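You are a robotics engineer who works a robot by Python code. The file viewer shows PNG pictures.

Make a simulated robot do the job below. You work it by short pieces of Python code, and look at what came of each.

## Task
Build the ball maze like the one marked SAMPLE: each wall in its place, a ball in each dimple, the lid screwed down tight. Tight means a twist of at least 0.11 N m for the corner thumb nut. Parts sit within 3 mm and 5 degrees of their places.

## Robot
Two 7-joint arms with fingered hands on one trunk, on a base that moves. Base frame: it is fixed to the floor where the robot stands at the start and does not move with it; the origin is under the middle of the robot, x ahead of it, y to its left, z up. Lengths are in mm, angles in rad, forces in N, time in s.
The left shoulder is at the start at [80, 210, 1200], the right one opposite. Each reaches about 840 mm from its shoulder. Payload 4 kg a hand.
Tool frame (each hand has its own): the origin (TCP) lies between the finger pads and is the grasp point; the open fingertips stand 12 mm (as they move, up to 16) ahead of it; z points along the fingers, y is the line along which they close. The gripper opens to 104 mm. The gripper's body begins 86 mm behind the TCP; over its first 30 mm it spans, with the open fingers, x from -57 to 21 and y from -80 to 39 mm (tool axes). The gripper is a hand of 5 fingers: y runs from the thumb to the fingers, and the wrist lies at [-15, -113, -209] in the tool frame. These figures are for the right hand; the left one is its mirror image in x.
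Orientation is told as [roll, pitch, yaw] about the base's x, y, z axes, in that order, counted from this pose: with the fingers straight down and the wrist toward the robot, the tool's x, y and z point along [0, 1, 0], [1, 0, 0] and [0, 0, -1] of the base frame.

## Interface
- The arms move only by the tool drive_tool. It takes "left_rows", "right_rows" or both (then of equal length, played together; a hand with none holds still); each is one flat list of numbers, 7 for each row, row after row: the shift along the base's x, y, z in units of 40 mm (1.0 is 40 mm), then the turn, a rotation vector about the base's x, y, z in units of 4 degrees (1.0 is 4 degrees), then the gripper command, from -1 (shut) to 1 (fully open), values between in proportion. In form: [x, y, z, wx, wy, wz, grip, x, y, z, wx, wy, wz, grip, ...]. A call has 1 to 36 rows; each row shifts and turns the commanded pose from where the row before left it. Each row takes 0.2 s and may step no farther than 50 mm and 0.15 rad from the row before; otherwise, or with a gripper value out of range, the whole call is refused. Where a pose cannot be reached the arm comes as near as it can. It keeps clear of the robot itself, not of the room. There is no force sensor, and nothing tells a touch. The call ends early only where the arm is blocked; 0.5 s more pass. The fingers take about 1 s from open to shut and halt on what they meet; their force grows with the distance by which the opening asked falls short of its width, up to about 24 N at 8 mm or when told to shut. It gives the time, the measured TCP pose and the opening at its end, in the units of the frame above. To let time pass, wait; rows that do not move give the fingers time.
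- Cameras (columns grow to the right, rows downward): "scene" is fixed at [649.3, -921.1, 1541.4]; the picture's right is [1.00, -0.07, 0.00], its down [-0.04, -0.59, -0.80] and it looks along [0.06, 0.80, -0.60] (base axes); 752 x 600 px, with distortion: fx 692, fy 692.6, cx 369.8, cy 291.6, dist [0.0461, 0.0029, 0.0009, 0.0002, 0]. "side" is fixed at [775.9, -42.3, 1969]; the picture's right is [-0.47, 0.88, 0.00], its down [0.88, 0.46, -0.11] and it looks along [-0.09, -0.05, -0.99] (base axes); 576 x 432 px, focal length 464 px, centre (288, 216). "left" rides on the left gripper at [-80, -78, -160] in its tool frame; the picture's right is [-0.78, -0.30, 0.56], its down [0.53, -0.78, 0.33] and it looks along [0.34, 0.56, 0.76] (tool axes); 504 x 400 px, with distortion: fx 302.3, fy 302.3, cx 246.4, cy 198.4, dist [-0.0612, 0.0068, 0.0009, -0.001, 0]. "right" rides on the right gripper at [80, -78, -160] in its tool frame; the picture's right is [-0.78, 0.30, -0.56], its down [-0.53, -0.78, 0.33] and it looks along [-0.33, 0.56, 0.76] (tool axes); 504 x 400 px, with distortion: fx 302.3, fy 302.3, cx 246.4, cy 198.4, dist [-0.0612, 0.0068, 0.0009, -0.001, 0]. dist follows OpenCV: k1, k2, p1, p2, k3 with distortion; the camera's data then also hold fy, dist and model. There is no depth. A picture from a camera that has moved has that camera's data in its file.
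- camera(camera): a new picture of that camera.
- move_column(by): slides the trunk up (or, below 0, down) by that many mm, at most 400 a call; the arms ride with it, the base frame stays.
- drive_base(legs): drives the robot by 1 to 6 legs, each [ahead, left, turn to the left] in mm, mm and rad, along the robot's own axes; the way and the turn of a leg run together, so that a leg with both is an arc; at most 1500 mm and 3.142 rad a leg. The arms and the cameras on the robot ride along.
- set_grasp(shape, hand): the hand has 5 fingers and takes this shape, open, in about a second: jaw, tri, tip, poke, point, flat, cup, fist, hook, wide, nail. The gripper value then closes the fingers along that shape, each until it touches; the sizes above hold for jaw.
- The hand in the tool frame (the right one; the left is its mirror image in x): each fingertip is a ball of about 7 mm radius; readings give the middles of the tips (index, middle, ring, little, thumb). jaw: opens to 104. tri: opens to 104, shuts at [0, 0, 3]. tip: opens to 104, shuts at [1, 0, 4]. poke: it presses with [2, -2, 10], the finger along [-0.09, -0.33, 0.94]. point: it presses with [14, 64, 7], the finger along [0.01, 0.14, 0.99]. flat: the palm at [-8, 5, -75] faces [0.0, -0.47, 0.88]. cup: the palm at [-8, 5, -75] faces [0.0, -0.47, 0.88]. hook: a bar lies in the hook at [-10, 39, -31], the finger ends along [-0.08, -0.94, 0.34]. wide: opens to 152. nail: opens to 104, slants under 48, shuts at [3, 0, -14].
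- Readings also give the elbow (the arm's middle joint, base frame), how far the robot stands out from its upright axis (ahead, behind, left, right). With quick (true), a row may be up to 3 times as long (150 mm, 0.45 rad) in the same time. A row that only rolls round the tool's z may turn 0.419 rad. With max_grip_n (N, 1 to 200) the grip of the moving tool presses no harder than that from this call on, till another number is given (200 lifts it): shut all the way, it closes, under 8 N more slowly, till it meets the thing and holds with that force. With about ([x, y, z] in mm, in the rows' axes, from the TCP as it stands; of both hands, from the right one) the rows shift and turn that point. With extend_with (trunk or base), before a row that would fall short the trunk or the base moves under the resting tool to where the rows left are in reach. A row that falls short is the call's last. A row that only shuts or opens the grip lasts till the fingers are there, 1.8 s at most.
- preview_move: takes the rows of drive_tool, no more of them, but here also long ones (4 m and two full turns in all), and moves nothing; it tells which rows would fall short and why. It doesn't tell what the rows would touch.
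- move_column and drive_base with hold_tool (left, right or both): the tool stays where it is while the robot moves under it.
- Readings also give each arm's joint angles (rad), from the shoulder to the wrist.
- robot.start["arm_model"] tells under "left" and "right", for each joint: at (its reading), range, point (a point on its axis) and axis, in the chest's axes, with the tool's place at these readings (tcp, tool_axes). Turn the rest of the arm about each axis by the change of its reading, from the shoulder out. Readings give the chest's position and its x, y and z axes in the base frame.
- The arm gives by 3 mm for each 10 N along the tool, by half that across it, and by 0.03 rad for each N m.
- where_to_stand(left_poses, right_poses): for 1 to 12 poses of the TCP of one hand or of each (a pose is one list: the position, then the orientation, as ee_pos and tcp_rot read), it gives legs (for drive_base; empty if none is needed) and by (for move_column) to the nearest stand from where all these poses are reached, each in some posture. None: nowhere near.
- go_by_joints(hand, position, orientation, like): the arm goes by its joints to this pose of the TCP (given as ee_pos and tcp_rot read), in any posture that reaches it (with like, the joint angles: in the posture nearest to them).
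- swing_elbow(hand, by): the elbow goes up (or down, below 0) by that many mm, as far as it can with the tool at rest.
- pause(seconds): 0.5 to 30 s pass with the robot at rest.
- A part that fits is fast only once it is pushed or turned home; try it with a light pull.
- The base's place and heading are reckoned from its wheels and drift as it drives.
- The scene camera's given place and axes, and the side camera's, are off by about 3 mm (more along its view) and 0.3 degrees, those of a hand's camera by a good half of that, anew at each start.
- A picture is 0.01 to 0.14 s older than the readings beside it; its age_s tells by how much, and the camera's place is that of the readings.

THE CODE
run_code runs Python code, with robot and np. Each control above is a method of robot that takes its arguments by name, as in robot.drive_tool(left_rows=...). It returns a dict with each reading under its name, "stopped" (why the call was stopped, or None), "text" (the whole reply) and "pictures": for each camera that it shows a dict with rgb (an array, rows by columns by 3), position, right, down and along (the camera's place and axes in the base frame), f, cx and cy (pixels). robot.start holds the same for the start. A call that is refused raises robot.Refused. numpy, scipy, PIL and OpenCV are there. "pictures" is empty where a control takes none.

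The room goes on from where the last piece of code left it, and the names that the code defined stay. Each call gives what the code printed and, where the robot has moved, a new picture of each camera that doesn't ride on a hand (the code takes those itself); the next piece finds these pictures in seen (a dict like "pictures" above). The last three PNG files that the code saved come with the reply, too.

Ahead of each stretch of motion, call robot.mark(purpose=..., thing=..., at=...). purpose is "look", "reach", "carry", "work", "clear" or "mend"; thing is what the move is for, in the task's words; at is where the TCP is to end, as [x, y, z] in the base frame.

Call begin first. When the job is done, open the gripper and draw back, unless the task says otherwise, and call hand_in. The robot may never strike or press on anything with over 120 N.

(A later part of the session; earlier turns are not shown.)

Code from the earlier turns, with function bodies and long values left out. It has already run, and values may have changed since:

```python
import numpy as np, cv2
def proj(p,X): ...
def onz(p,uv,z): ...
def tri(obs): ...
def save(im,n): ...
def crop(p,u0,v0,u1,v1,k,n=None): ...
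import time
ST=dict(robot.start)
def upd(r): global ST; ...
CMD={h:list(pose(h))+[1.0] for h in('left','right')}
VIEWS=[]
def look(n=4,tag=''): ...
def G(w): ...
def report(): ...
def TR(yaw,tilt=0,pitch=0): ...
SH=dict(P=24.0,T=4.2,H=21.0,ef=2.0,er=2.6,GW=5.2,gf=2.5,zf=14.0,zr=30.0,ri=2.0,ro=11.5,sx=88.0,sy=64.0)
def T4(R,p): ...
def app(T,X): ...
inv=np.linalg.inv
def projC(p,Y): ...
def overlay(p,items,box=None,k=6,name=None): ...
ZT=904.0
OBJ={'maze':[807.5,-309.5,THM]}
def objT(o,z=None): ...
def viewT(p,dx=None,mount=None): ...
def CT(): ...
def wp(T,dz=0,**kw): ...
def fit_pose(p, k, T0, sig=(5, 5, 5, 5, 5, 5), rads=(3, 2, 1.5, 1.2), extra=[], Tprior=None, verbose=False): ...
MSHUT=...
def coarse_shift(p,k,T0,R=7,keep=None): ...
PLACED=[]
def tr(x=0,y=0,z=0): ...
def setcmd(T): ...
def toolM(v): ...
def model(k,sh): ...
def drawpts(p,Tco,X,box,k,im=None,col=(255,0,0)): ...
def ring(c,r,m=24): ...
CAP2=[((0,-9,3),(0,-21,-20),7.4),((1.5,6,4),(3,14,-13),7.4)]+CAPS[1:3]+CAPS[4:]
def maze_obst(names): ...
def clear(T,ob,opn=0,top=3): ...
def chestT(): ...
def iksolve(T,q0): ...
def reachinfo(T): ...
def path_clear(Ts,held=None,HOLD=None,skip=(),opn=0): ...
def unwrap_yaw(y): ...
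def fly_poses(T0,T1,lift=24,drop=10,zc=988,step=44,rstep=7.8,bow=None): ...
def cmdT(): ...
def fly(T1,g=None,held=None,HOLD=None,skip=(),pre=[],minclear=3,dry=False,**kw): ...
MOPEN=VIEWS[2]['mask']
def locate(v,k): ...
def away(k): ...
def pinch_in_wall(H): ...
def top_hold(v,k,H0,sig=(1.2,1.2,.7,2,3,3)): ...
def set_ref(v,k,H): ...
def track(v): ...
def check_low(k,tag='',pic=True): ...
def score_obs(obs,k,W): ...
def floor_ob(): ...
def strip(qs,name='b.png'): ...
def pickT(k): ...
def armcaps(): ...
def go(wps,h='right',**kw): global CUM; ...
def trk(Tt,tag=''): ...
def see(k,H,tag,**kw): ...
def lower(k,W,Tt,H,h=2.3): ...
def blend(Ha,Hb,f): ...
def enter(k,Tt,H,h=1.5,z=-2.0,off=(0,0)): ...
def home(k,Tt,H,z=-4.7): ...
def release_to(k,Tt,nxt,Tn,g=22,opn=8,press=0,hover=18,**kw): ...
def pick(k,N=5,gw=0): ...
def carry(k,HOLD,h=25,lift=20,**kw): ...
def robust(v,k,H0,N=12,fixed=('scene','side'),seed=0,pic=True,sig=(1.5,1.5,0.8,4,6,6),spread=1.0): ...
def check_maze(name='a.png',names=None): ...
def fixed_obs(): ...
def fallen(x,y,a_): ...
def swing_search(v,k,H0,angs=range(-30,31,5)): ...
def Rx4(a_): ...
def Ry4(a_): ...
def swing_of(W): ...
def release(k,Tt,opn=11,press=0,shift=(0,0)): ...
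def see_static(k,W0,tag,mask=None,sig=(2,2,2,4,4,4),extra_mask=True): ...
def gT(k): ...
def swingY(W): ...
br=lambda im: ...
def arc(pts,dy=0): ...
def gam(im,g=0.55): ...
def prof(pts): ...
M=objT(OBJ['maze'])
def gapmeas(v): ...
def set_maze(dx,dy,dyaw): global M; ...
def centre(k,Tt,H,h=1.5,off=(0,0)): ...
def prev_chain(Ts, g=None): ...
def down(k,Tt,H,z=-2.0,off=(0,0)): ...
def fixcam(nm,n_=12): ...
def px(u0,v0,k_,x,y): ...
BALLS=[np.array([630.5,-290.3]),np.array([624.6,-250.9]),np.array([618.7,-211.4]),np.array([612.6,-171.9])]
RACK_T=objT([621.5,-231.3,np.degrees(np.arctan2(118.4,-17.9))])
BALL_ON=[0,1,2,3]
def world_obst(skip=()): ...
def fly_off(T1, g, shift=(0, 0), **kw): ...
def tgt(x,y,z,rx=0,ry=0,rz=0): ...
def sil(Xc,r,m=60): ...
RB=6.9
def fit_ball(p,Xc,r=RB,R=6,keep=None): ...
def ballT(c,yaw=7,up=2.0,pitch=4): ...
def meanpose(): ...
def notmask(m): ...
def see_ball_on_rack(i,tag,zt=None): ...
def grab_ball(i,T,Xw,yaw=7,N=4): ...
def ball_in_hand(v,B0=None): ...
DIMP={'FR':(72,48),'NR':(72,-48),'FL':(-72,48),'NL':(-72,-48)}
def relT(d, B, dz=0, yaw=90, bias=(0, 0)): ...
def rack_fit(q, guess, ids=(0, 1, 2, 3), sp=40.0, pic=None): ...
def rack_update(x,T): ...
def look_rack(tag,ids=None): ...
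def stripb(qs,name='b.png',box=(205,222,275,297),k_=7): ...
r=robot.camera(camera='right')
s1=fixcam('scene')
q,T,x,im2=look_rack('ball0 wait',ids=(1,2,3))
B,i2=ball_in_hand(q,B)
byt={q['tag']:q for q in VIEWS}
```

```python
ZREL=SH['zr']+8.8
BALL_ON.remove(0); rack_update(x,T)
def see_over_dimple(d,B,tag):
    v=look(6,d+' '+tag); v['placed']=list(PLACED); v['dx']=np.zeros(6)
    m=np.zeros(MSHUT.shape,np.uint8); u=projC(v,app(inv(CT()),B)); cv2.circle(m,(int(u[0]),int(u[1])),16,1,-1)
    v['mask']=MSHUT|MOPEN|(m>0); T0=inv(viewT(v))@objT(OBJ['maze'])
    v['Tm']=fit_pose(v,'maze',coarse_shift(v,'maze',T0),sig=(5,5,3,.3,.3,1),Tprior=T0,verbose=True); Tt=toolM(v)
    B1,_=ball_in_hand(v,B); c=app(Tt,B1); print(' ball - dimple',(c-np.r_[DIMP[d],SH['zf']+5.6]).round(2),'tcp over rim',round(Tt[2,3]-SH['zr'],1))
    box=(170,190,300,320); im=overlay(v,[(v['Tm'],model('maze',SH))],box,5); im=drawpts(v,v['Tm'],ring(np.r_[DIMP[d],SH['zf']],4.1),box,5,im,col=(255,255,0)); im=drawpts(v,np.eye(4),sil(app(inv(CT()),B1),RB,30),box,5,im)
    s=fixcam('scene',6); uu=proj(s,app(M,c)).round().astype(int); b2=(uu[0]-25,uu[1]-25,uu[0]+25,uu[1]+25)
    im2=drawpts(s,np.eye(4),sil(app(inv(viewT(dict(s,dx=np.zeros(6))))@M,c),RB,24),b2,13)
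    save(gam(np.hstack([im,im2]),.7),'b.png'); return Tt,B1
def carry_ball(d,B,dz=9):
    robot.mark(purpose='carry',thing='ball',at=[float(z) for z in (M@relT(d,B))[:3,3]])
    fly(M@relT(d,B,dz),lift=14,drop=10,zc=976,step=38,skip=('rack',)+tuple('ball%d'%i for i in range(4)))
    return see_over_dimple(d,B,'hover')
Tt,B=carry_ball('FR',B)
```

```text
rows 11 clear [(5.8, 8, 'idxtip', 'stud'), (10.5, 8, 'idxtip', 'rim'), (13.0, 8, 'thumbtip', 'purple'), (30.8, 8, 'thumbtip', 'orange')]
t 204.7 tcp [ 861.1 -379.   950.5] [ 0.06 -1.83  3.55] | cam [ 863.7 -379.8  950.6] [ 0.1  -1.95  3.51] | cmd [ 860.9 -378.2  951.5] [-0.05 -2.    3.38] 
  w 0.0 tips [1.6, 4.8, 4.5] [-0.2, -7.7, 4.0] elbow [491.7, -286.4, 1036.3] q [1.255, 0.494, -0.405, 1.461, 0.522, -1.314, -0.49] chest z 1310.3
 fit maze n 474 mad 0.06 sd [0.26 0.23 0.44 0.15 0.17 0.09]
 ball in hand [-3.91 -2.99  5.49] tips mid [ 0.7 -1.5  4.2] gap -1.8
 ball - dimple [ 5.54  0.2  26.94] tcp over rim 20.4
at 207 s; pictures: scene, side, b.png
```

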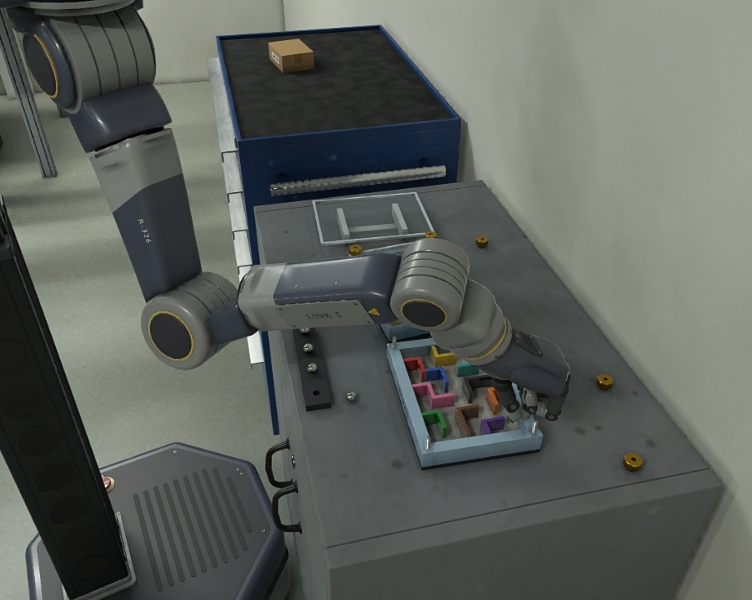

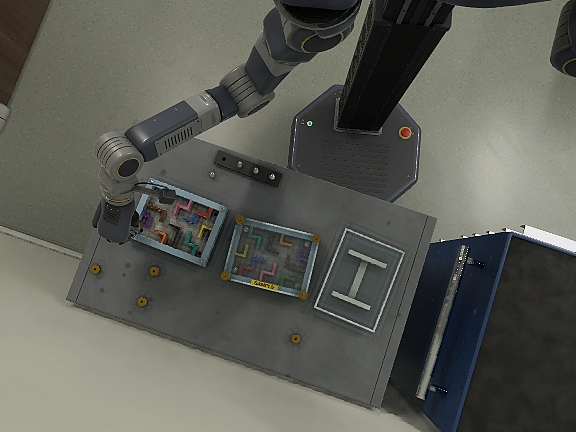

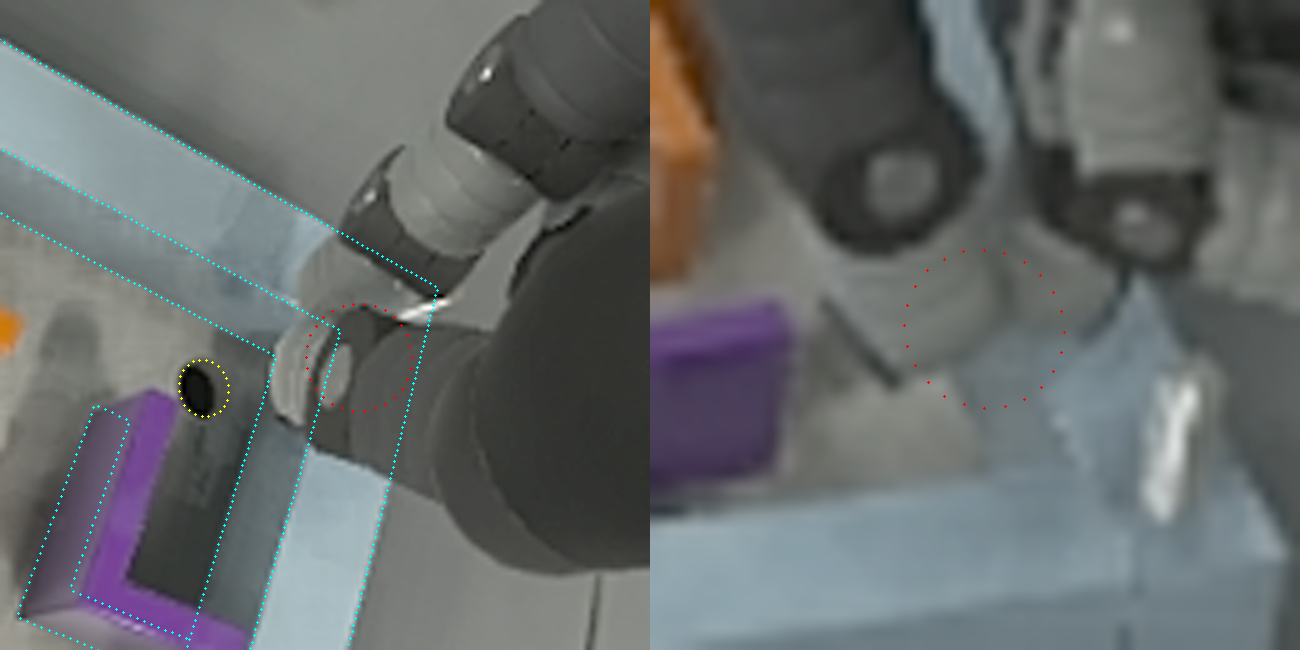

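```python
ims=[]
for j in range(3):
    r=robot.camera(camera='scene'); s=r['pictures']['scene']; ims.append(crop(s,295,360,385,420,6)); print(r.get('time'),s.get('age_s')); time.sleep(.5)
save(np.hstack(ims),'a.png'); print(r.keys())
```

```text
None 0.122
None 0.111
None 0.11
dict_keys(['stopped', 'text', 'taken', 'pictures'])
at 210 s; pictures: a.png
```

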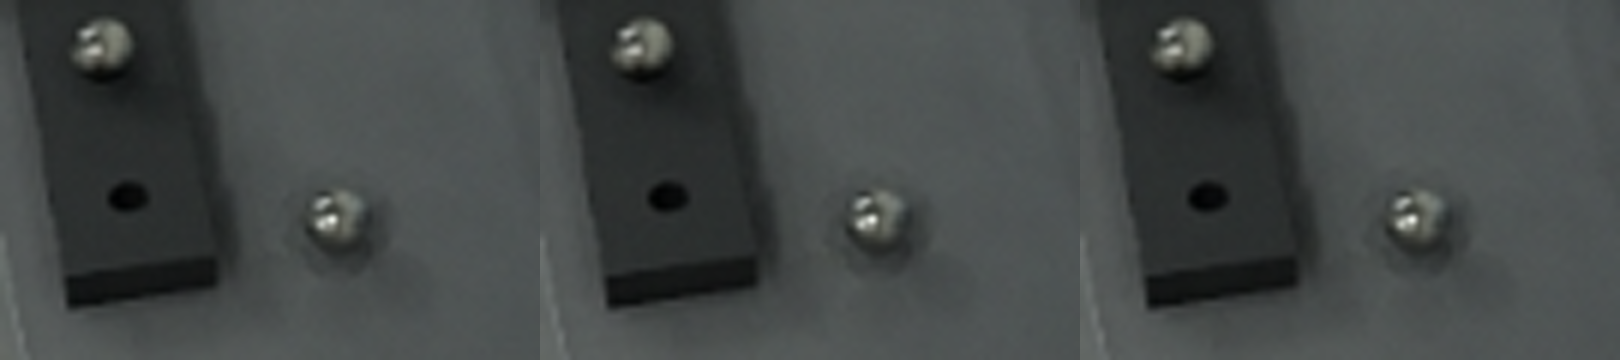

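```python
def ball_fixed(Xg,pic=None):
    obs=[];ims=[]
    for nm in('scene','side'):
        s=fixcam(nm,10); s0=dict(s,dx=np.zeros(6)); Tc=inv(viewT(s0)); X=fit_ball(s0,app(Tc,Xg),R=3); u=projC(s0,X); obs.append((s,u)); uu=u.round().astype(int)
        ims.append(drawpts(s0,np.eye(4),sil(X,RB,24),(uu[0]-15,uu[1]-15,uu[0]+15,uu[1]+15),14))
    if pic: save(gam(np.hstack(ims),.7),pic)
    return tri(obs)[0],[onz(s,u,Xg[2]) for s,u in obs]
s1=fixcam('scene'); X0=onz(s1,np.array([351.3,396.2]),ZT+7); print(X0,ball_fixed(X0,'c.png'))
XB0=np.r_[X0[:2],ZT+7]
robot.mark(purpose='mend',thing='ball',at=[float(z) for z in XB0])
setcmd(M@Tt)
R=TR(4); Th=T4(R,XB0+[0,0,38]-R@np.array([2,0,0]))
fly(Th,lift=14,drop=0,zc=976)
upd(robot.set_grasp(shape='nail',hand='right')); CMD['right'][2]=1.0; report(); print(ST['right_fingertips'])
```

```text
[ 670.23403117 -296.52921148  907.63574451] (array([ 669.67641395, -295.5351039 ,  910.19490287]), [array([ 669.1819707 , -292.89028599,  907.63574451]), array([ 670.01908431, -296.20560376,  907.63574451])])
rows 8 clear [(24.9, 5, 'thumbtip', 'rack'), (33.6, 5, 'idxtip', 'table'), (34.6, 3, 'idxtip', 'rim'), (35.2, 1, 'idxtip', 'brown')]
t 220.8 tcp [ 667.6 -297.6  945.1] [-0.11 -0.29  4.01] | cam [ 668.3 -299.6  945.7] [-0.18 -0.24  4.09] | cmd [ 670.4 -298.5  945.6] [0. 0. 4.] 
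  w 0.0 tips [1.6, 4.8, 4.5] [-0.2, -7.7, 4.0] elbow [377.7, -123.6, 1019.3] q [1.464, -0.192, -0.264, 2.154, 0.447, -1.538, -0.822] chest z 1310.3
t 221.8 tcp [ 667.5 -297.5  945.3] [-0.06 -0.17  4.01] | cam [ 668.2 -299.3  946. ] [-0.18 -0.19  4.09] | cmd [ 670.4 -298.5  945.6] [0. 0. 4.] 
  w 94.7 tips [0.6, 53.4, 4.4] [-0.6, -57.0, 2.1] elbow [377.7, -123.6, 1019.3] q [1.464, -0.19, -0.264, 2.154, 0.445, -1.539, -0.819] chest z 1310.8
[[0.6, 53.4, 4.4], [-8.8, -4.7, -47.4], [-25.2, -7.0, -55.6], [-37.0, -8.7, -61.8], [-0.6, -57.0, 2.1]]
at 222 s; pictures: scene, side, c.png
```

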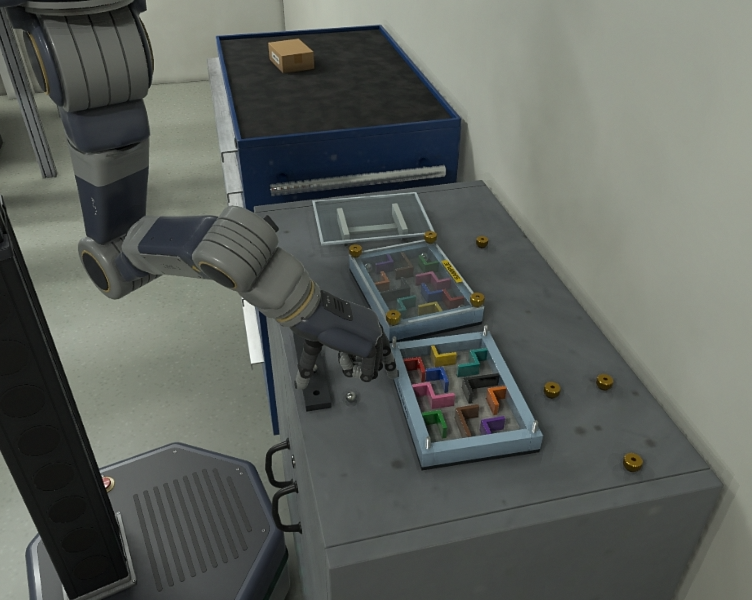

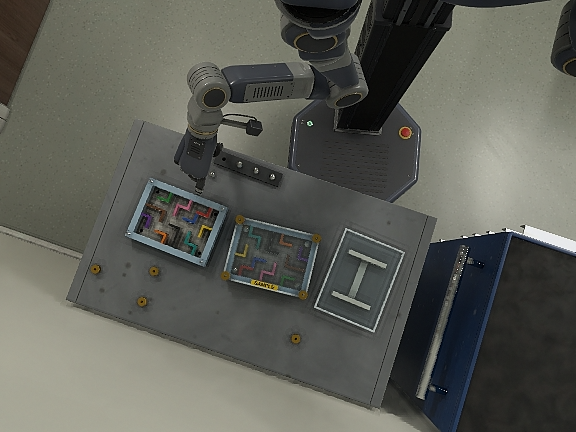

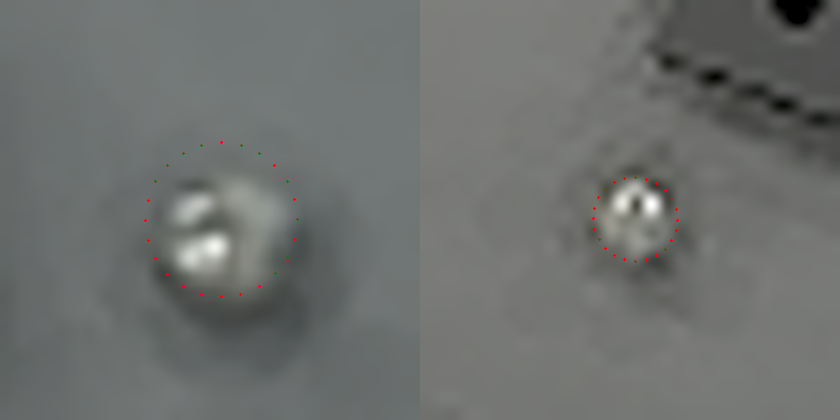

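```python
go([dict(g=G(22))],max_grip_n=5); go([wp(cmdT(),-16,step=10)]); report(); print(ST['right_fingertips'])
v=look(8,'nail 22'); s1=fixcam('scene')
save(np.hstack([gam(crop(v,185,170,305,300,7),.6),gam(crop(s1,320,350,385,415,14),.6)]),'b.png')
```

```text
t 227.3 tcp [ 668.  -297.6  929.5] [-0.06 -0.17  4.01] | cam [ 669.8 -298.9  928.4] [-0.17 -0.19  4.09] | cmd [ 670.4 -298.5  929.6] [0. 0. 4.] 
  w 22.8 tips [3.6, 19.0, -14.0] [2.2, -18.4, -14.8] elbow [369.1, -112.1, 1021.7] q [1.457, -0.218, -0.257, 2.117, 0.443, -1.484, -0.852] chest z 1310.8
[[3.6, 19.0, -14.0], [-9.3, -4.0, -47.1], [-24.6, -6.8, -55.0], [-36.0, -8.4, -62.1], [2.2, -18.4, -14.8]]
at 227 s; pictures: scene, side, b.png
```

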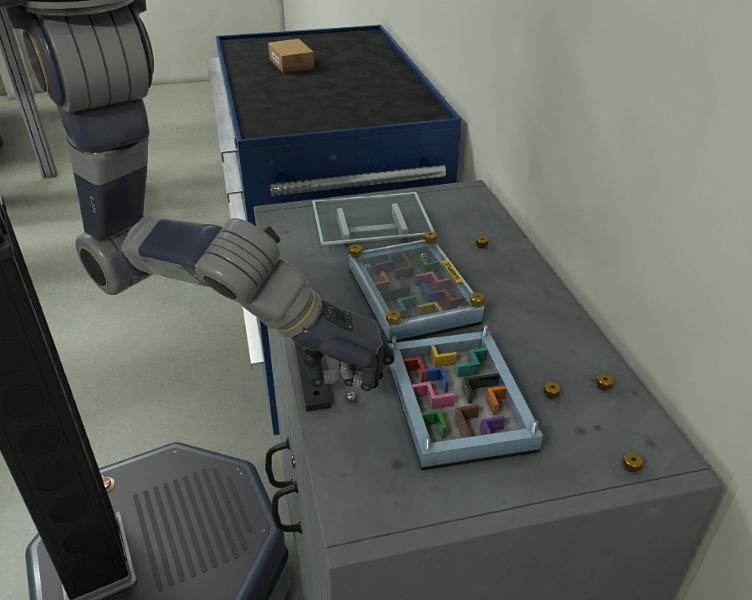

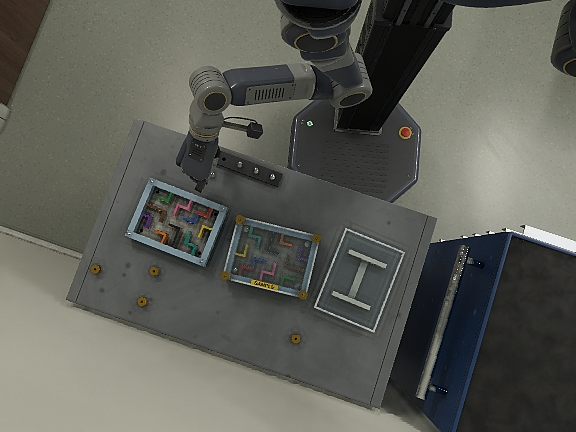

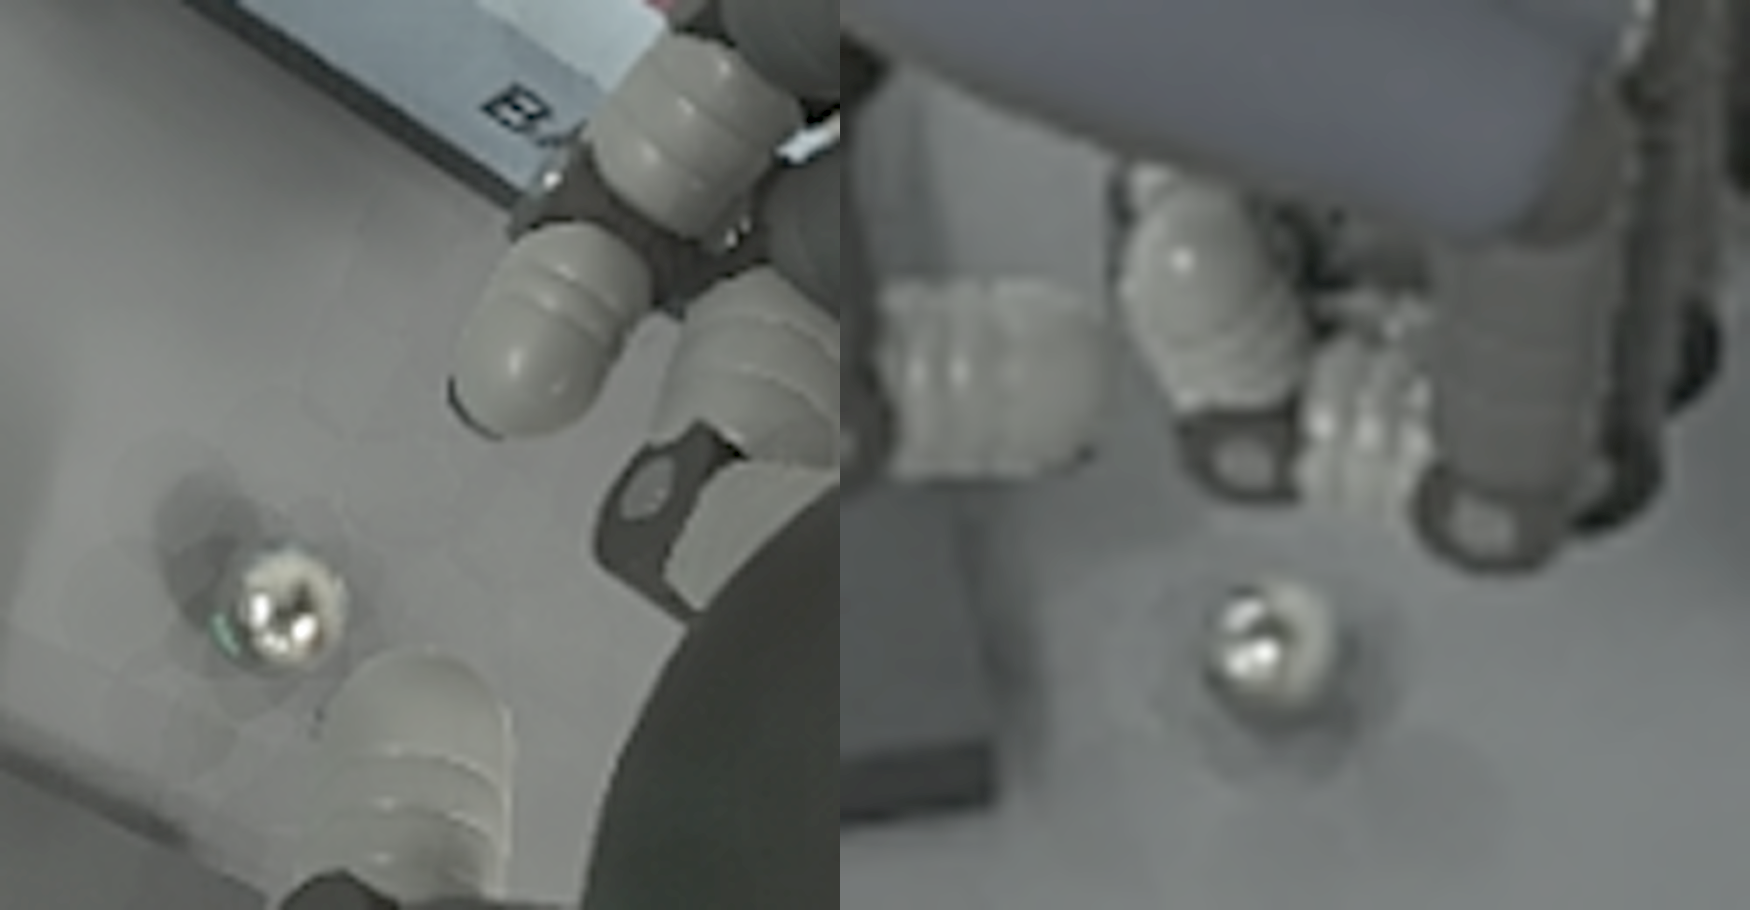

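```python
CAP_TIP=list(CAP2)
def cap_nail(w=22):
    h=w/2+7.4
    return [((2.4,-h,-14.8),(2,-h-22,-18.5),7.8),((3.4,h,-14.0),(4.5,h+16,-19),7.5),((2,-h-22,-18.5),(0,-h-26,-50),9.5),((0,-h-26,-50),(0,-45,-85),16),((4.5,h+16,-19),(8,h+26,-42),8.5),((8,h+26,-42),(14,28,-85),10)]+CAP_TIP[6:]
CAP2=cap_nail(22)
T=meanpose(); ims=[]
s0=dict(s1,dx=np.zeros(6)); sd=fixcam('side'); sd0=dict(sd,dx=np.zeros(6))
for p_,Tc,box,kk in((v,inv(CT()),(185,150,315,330),5),(s0,inv(viewT(s0))@T,(295,320,405,420),9)):
    im=None
    for a_,b_,r_ in CAP2[:9]:
        for X in (a_,b_): im=drawpts(p_,np.eye(4),sil(app(Tc,np.array(X,float)),r_,40),box,kk,im,col=(0,255,255))
    ims.append(gam(im,.6))
save(np.hstack(ims),'a.png')
Tc=T@CT(); X=fit_ball(v,app(inv(Tc),XB0)); Xw=app(Tc,X); C=Tc[:3,3]; Xw=C+(Xw-C)*(ZT+7-C[2])/(Xw-C)[2]; print(Xw,BALLS)
save(gam(drawpts(v,np.eye(4),sil(X,RB,30),(190,205,290,305),5)),'b.png')
```

```text
[ 668.95505983 -296.88058272  907.63574451] [array([ 625.74425967, -287.90098972]), array([ 620.91136314, -248.19402419]), array([ 616.07846661, -208.48705867]), array([ 611.24557008, -168.78009314])]
at 227 s; pictures: a.png, b.png
```

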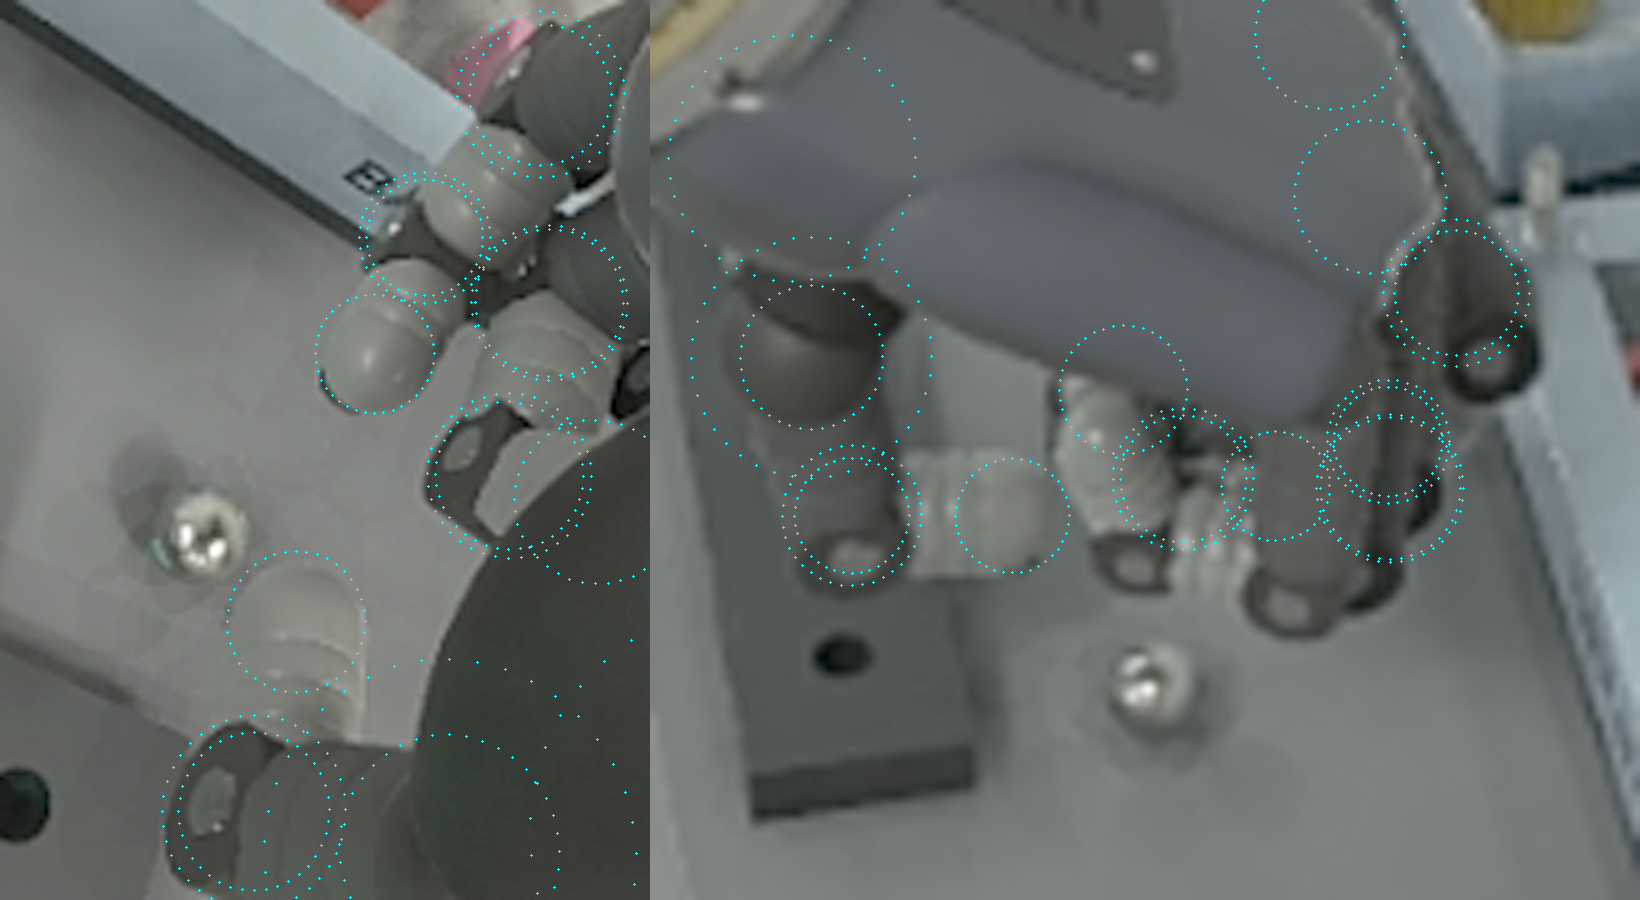

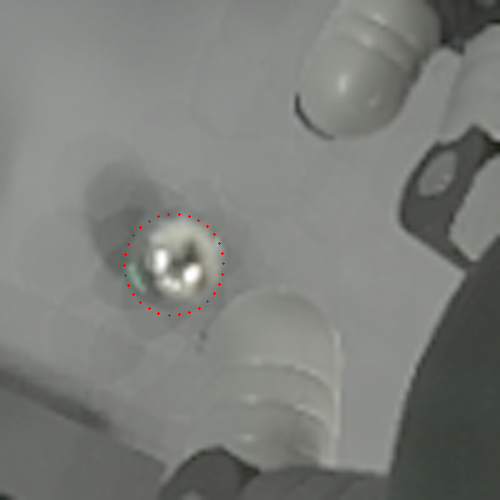

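```python
def set_rack():
    global RACK_T
    d=BALLS[3]-BALLS[0]; RACK_T=objT([*(BALLS[0]+BALLS[3])/2,np.degrees(np.arctan2(d[1],d[0]))])
set_rack()
def cap_nail(w=22):
    h=w/2+7.4
    return [((2.4,-h,-14.8),(2,-h-22,-18.5),7.8),((3.4,h,-14.0),(4.5,h+17,-18),7.5),((2,-h-22,-18.5),(0,-h-26,-50),9.5),((0,-h-26,-50),(0,-45,-85),16),((4.5,h+17,-18),(8,h+32,-36),8.5),((8,h+32,-36),(14,28,-85),10)]+CAP_TIP[6:]
CAP2=cap_nail(22); MIDN=np.array([2.9,0.0,-14.4])
def nailT(c,yaw): R=TR(yaw); return T4(R,np.array(c,float)-R@MIDN)
XB0=np.r_[669.3,-296.7,ZT+7]
for yw in (60,70,80,90): print(yw,path_clear([nailT(XB0,yw)],skip=('table',)))
setcmd(T); Th=nailT(XB0+[0,0,16],80)
Ts=[]
for f_ in np.linspace(0,1,10)[1:]:
    Ts.append(nailT(app(T,MIDN)*(1-f_)+(XB0+[0,0,16])*f_,4+76*f_))
print(path_clear(Ts))
robot.mark(purpose='mend',thing='ball',at=[float(z) for z in nailT(XB0,80)[:3,3]])
go([wp(T_,step=50,rstep=8.55) for T_ in Ts]); report()
def see_ball(Xg,tag,zt=None,box=(190,190,300,300)):
    v=look(8,tag); T=meanpose()
    if zt is not None: T[2,3]=(T[2,3]+zt)/2
    Tc=T@CT(); X=fit_ball(v,app(inv(Tc),Xg)); Xw=app(Tc,X); C=Tc[:3,3]; Xw=C+(Xw-C)*(Xg[2]-C[2])/(Xw-C)[2]
    print(' ball',tag,Xw.round(1),'in tool',app(inv(T),Xw).round(1)); im=drawpts(v,np.eye(4),sil(X,RB,30),box,6)
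    for t_ in v['tips'][[0,4]]: im=drawpts(v,np.eye(4),sil(app(inv(CT()),t_),7.2,30),box,6,im,col=(0,255,255))
    return v,T,Xw,gam(im)
v,T,Xw,im1=see_ball(XB0,'loose hover',zt=Th[2,3]); save(im1,'b.png')
```

```text
60 [(5.9, 0, 'l1', 'rim'), (10.0, 0, 'thumbtip', 'rack'), (20.2, 0, 'l1', 'pink'), (31.8, 0, 'idx3', 'stud')]
70 [(3.7, 0, 'l1', 'rim'), (13.3, 0, 'thumbtip', 'rack'), (18.6, 0, 'l1', 'pink'), (30.5, 0, 'r1', 'red')]
80 [(2.9, 0, 'l1', 'rim'), (16.5, 0, 'thumbtip', 'rack'), (20.7, 0, 'l1', 'pink'), (29.2, 0, 'l1', 'red')]
90 [(3.5, 0, 'l1', 'rim'), (19.6, 0, 'thumbtip', 'rack'), (24.3, 0, 'l1', 'red'), (25.2, 0, 'l2', 'pink')]
[(14.2, 8, 'l1', 'rim'), (15.1, 8, 'idxtip', 'table'), (17.7, 5, 'thumbtip', 'rack'), (26.4, 3, 'idx3', 'stud')]
t 229.8 tcp [ 672.7 -295.8  910.8] [-0.11  0.52 80.1 ] | cam [ 672.9 -296.   910.7] [ 0.01  0.47 80.2 ] | cmd [ 672.2 -297.2  909.2] [ 0.  0. 80.] 
  w 22.8 tips [3.6, 19.0, -14.0] [2.2, -18.4, -14.8] elbow [421.6, -266.6, 1022.0] q [1.721, 0.325, -0.763, 1.614, 0.894, -2.011, -1.7] chest z 1310.7
 ball loose hover [ 669.6 -297.3  907.6] in tool [ 2.9 -1.9  2.4]
at 230 s; pictures: scene, side, b.png
```

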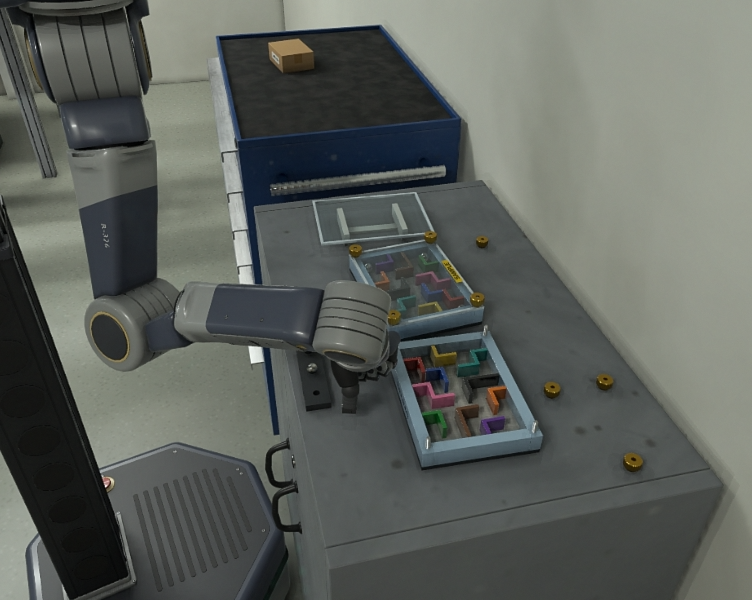

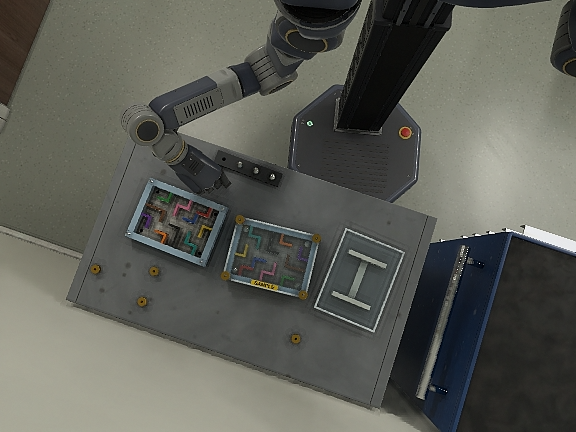

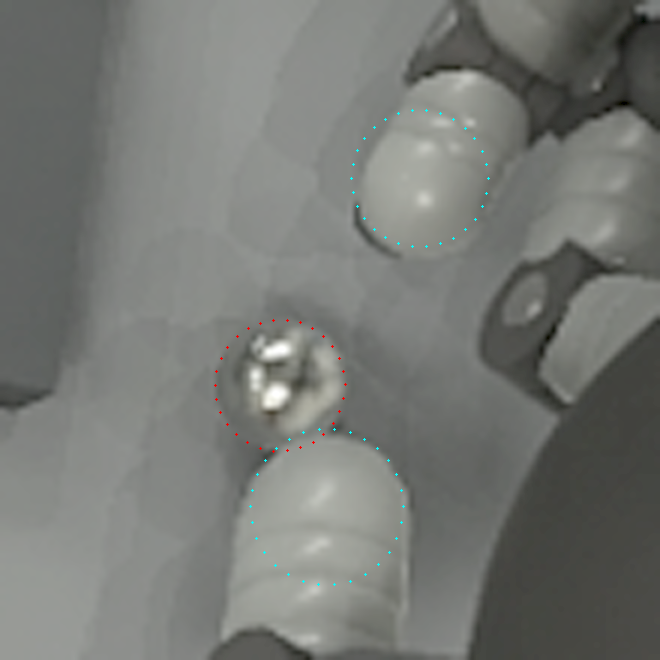

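```python
def nailT(c,yaw,tilt=0): R=TR(yaw,tilt); return T4(R,np.array(c,float)-R@MIDN)
for ti in(-4,4): print(ti,path_clear([nailT(XB0,80,ti)],skip=('table',))[:2])
ti=max((-4,4),key=lambda t_:path_clear([nailT(XB0,80,t_)],skip=('table',))[0][0])
XB0=np.r_[Xw[:2],ZT+7]; setcmd(T)
Tg=nailT(np.r_[Xw[:2],ZT+6.6],80,ti)
go([wp(nailT(np.r_[Xw[:2],ZT+14],80,ti)),wp(Tg)]); report()
v,T,Xw,im1=see_ball(XB0,'loose at'); save(im1,'b.png'); print('mid z',app(T,MIDN)[2]-ZT)
```

```text
-4 [(6.1, 0, 'l1', 'rim'), (16.5, 0, 'thumbtip', 'rack')]
4 [(0.2, 0, 'l1', 'rim'), (16.5, 0, 'thumbtip', 'rack')]
t 230.6 tcp [ 671.9 -297.9  893.7] [-3.78 -0.17 80.21] | cam [ 673.1 -297.   893.6] [-3.82 -0.26 80.2 ] | cmd [ 673.5 -298.   893.1] [-4.  0. 80.] 
  w 22.8 tips [3.6, 19.0, -14.0] [2.2, -18.4, -14.8] elbow [417.0, -247.0, 1014.6] q [1.716, 0.25, -0.689, 1.611, 0.827, -1.974, -1.829] chest z 1310.8
 ball loose at [ 669.7 -297.8  907.6] in tool [  1.8  -0.7 -14.1]
mid z 7.211393484910332
at 231 s; pictures: scene, side, b.png
```

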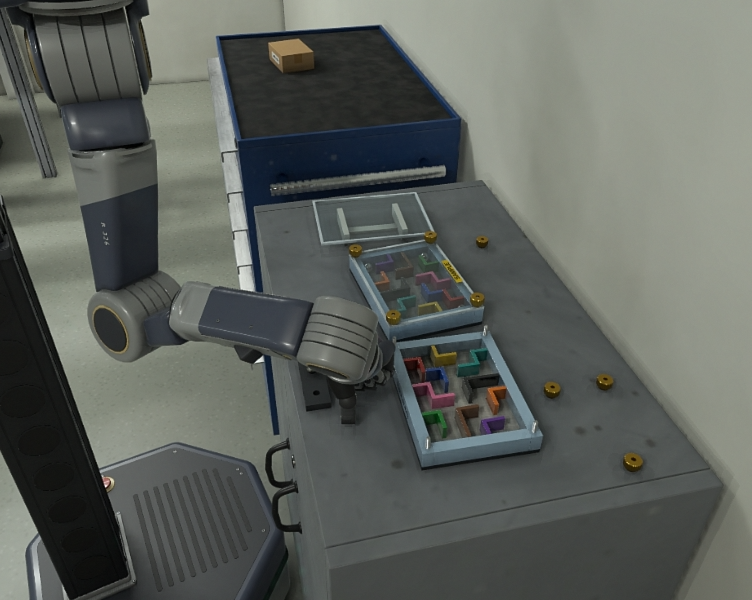

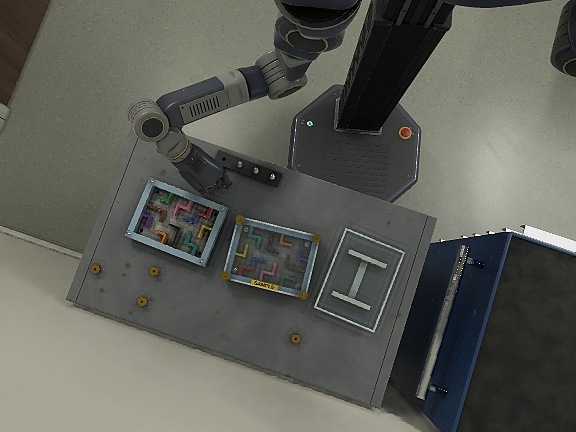

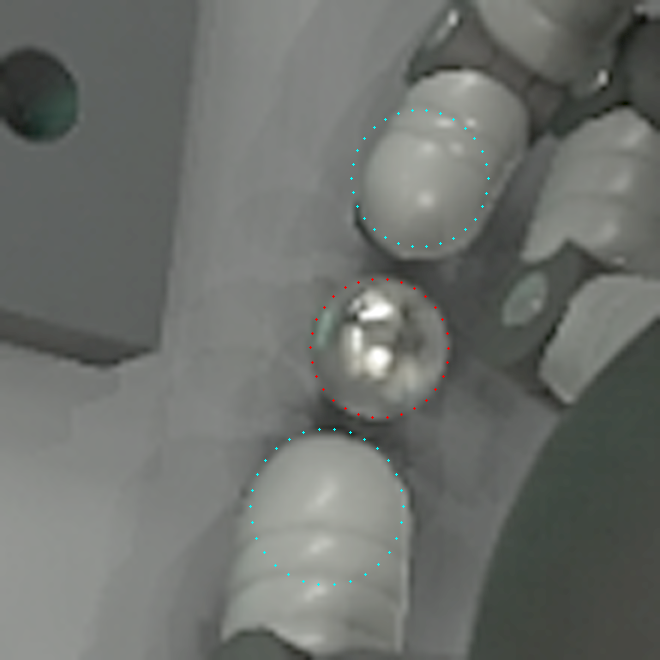

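```python
setcmd(T); d=T[:3,:3]@np.array([-0.7,-0.4,0]); d[2]=-1.6
go([wp(tr(*d)@T),dict(g=G(0))],max_grip_n=5); report()
v,T,Xw,im1=see_ball(XB0,'loose shut')
go([wp(cmdT(),7,step=7)]); report()
v,T,Xw,im2=see_ball(XB0+[0,0,5],'loose up'); save(np.hstack([im1,im2]),'b.png')
```

```text
t 231.7 tcp [ 672.3 -297.8  893.6] [-3.72 -0.29 80.21] | cam [ 673.5 -297.   893.5] [-3.76 -0.32 80.2 ] | cmd [ 673.1 -298.   892.1] [-3.8  -0.22 80.21] 
  w 12.2 tips [2.8, 12.5, -14.1] [3.3, -15.2, -14.9] elbow [416.8, -245.7, 1014.4] q [1.714, 0.253, -0.689, 1.606, 0.829, -1.972, -1.829] chest z 1310.7
 ball loose shut [ 669.8 -298.4  907.6] in tool [  1.9  -1.5 -14.2]
t 232.4 tcp [ 671.3 -299.4  898.5] [-3.72 -0.17 80.21] | cam [ 672.6 -299.1  898.6] [-3.77 -0.26 80.09] | cmd [ 673.1 -298.   899.1] [-3.8  -0.22 80.21] 
  w 9.6 tips [3.8, 11.1, -13.1] [2.3, -14.3, -15.2] elbow [419.3, -243.7, 1013.4] q [1.653, 0.248, -0.607, 1.618, 0.813, -1.998, -1.833] chest z 1311.2
 ball loose up [ 669.  -300.1  912.6] in tool [  1.9  -1.2 -14.3]
at 232 s; pictures: scene, side, b.png
```

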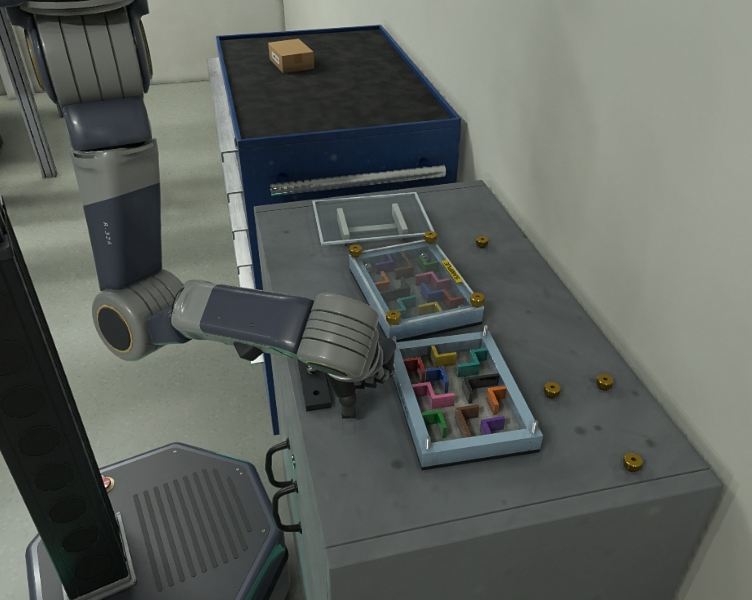

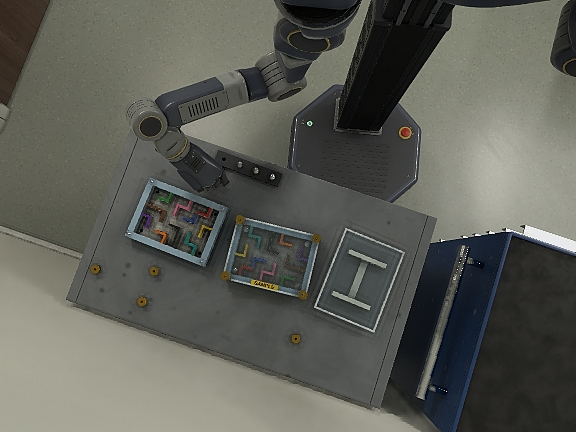

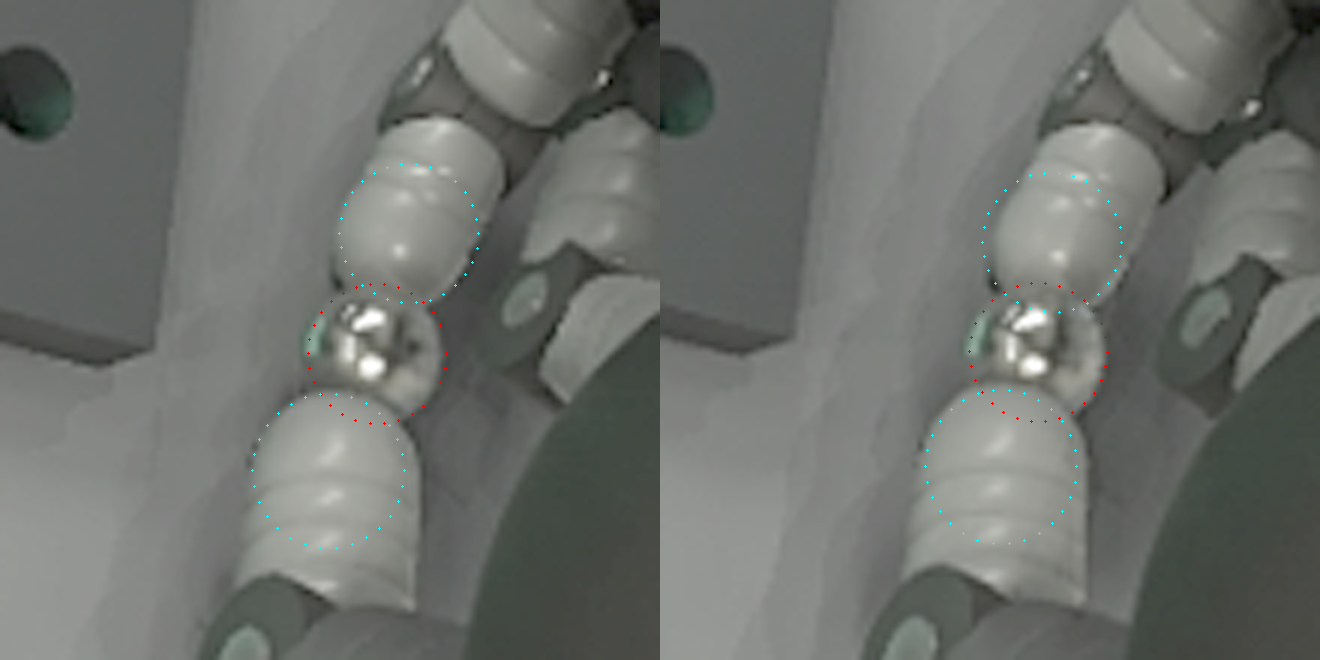

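```python
BN=np.array([2.0,-1.3,-14.1]); ZRN=SH['zr']+7.6+1.3
def relN(d,B,yaw,dz=0,tilt=0,pitch=0,bias=(0,0)):
    R=TR(yaw,tilt,pitch); p=np.r_[np.array(DIMP[d])+bias,0]-R@B; p[2]=ZRN+dz-(R@MIDN)[2]; return T4(R,p)
ob=maze_obst(PLACED); obs_=[o for o in ob if o[0]=='stud']
for d in DIMP:
    print(d,[(yw,clear(relN(d,BN,yw),obs_,0,1)[0][0]) for yw in range(-30,211,15)])
print(clear(relN('NR',BN,170),ob,0,4))
for yw,ti in((165,0),(165,-5),(180,-5),(150,0)):
    print(yw,ti,clear(relN('NR',BN,yw,tilt=ti),obs_,0,1)); prev_chain([tr(0,0,50)@cmdT(),M@relN('NR',BN,yw,25,ti),M@relN('NR',BN,yw,0,ti)])
```

```text
FR [(-30, 14.2), (-15, 9.4), (0, 4.3), (15, -1.0), (30, -6.8), (45, -7.5), (60, -3.6), (75, -4.4), (90, -3.9), (105, -1.8), (120, 0.1), (135, 1.8), (150, 4.4), (165, 7.4), (180, 5.7), (195, 0.5), (210, -5.2)]
NR [(-30, -3.6), (-15, -4.4), (0, -3.9), (15, -1.8), (30, 0.1), (45, 1.8), (60, 4.4), (75, 7.4), (90, 5.7), (105, 0.5), (120, -5.2), (135, -7.8), (150, -5.8), (165, -0.1), (180, 4.9), (195, 9.3), (210, 13.5)]
FL [(-30, -5.8), (-15, -0.1), (0, 4.9), (15, 9.3), (30, 13.5), (45, 17.1), (60, 14.2), (75, 9.4), (90, 4.3), (105, -1.0), (120, -6.8), (135, -7.5), (150, -3.6), (165, -4.4), (180, -3.9), (195, -1.8), (210, 0.1)]
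NL [(-30, 4.4), (-15, 7.4), (0, 5.7), (15, 0.5), (30, -5.2), (45, -7.8), (60, -5.8), (75, -0.1), (90, 4.9), (105, 9.3), (120, 13.5), (135, 17.1), (150, 14.2), (165, 9.4), (180, 4.3), (195, -1.0), (210, -6.8)]
[(1.5, 'thumbtip', 'rim'), (1.6, 'thumbtip', 'stud'), (3.4, 'thumbtip', 'rim'), (4.1, 'idxtip', 'green')]
165 0 [(-0.1, 'thumbtip', 'stud')]
3 every row is in reach
right fingertips at the last pose, as now bent (base frame): [[765.0, -377.0, 938.0], [774.0, -394.0, 979.0], [790.0, -399.0, 986.0], [800.0, -402.0, 992.0], [762.0, -402.0, 940.0]]
165 -5 [(-0.3, 'thumbtip', 'stud')]
3 every row is in reach
right fingertips at the last pose, as now bent (base frame): [[765.0, -377.0, 938.0], [771.0, -393.0, 980.0], [785.0, -399.0, 988.0], [796.0, -401.0, 995.0], [762.0, -402.0, 940.0]]
180 -5 [(4.8, 'thumbtip', 'stud')]
3 every row is in reach
right fingertips at the last pose, as now bent (base frame): [[762.0, -377.0, 938.0], [772.0, -391.0, 980.0], [787.0, -393.0, 988.0], [798.0, -393.0, 995.0], [765.0, -402.0, 940.0]]
150 0 [(-5.8, 'thumbtip', 'stud')]
3 every row is in reach
right fingertips at the last pose, as now bent (base frame): [[768.0, -378.0, 938.0], [773.0, -396.0, 979.0], [786.0, -406.0, 986.0], [796.0, -411.0, 992.0], [759.0, -401.0, 940.0]]
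at 232 s; pictures: scene, side
```

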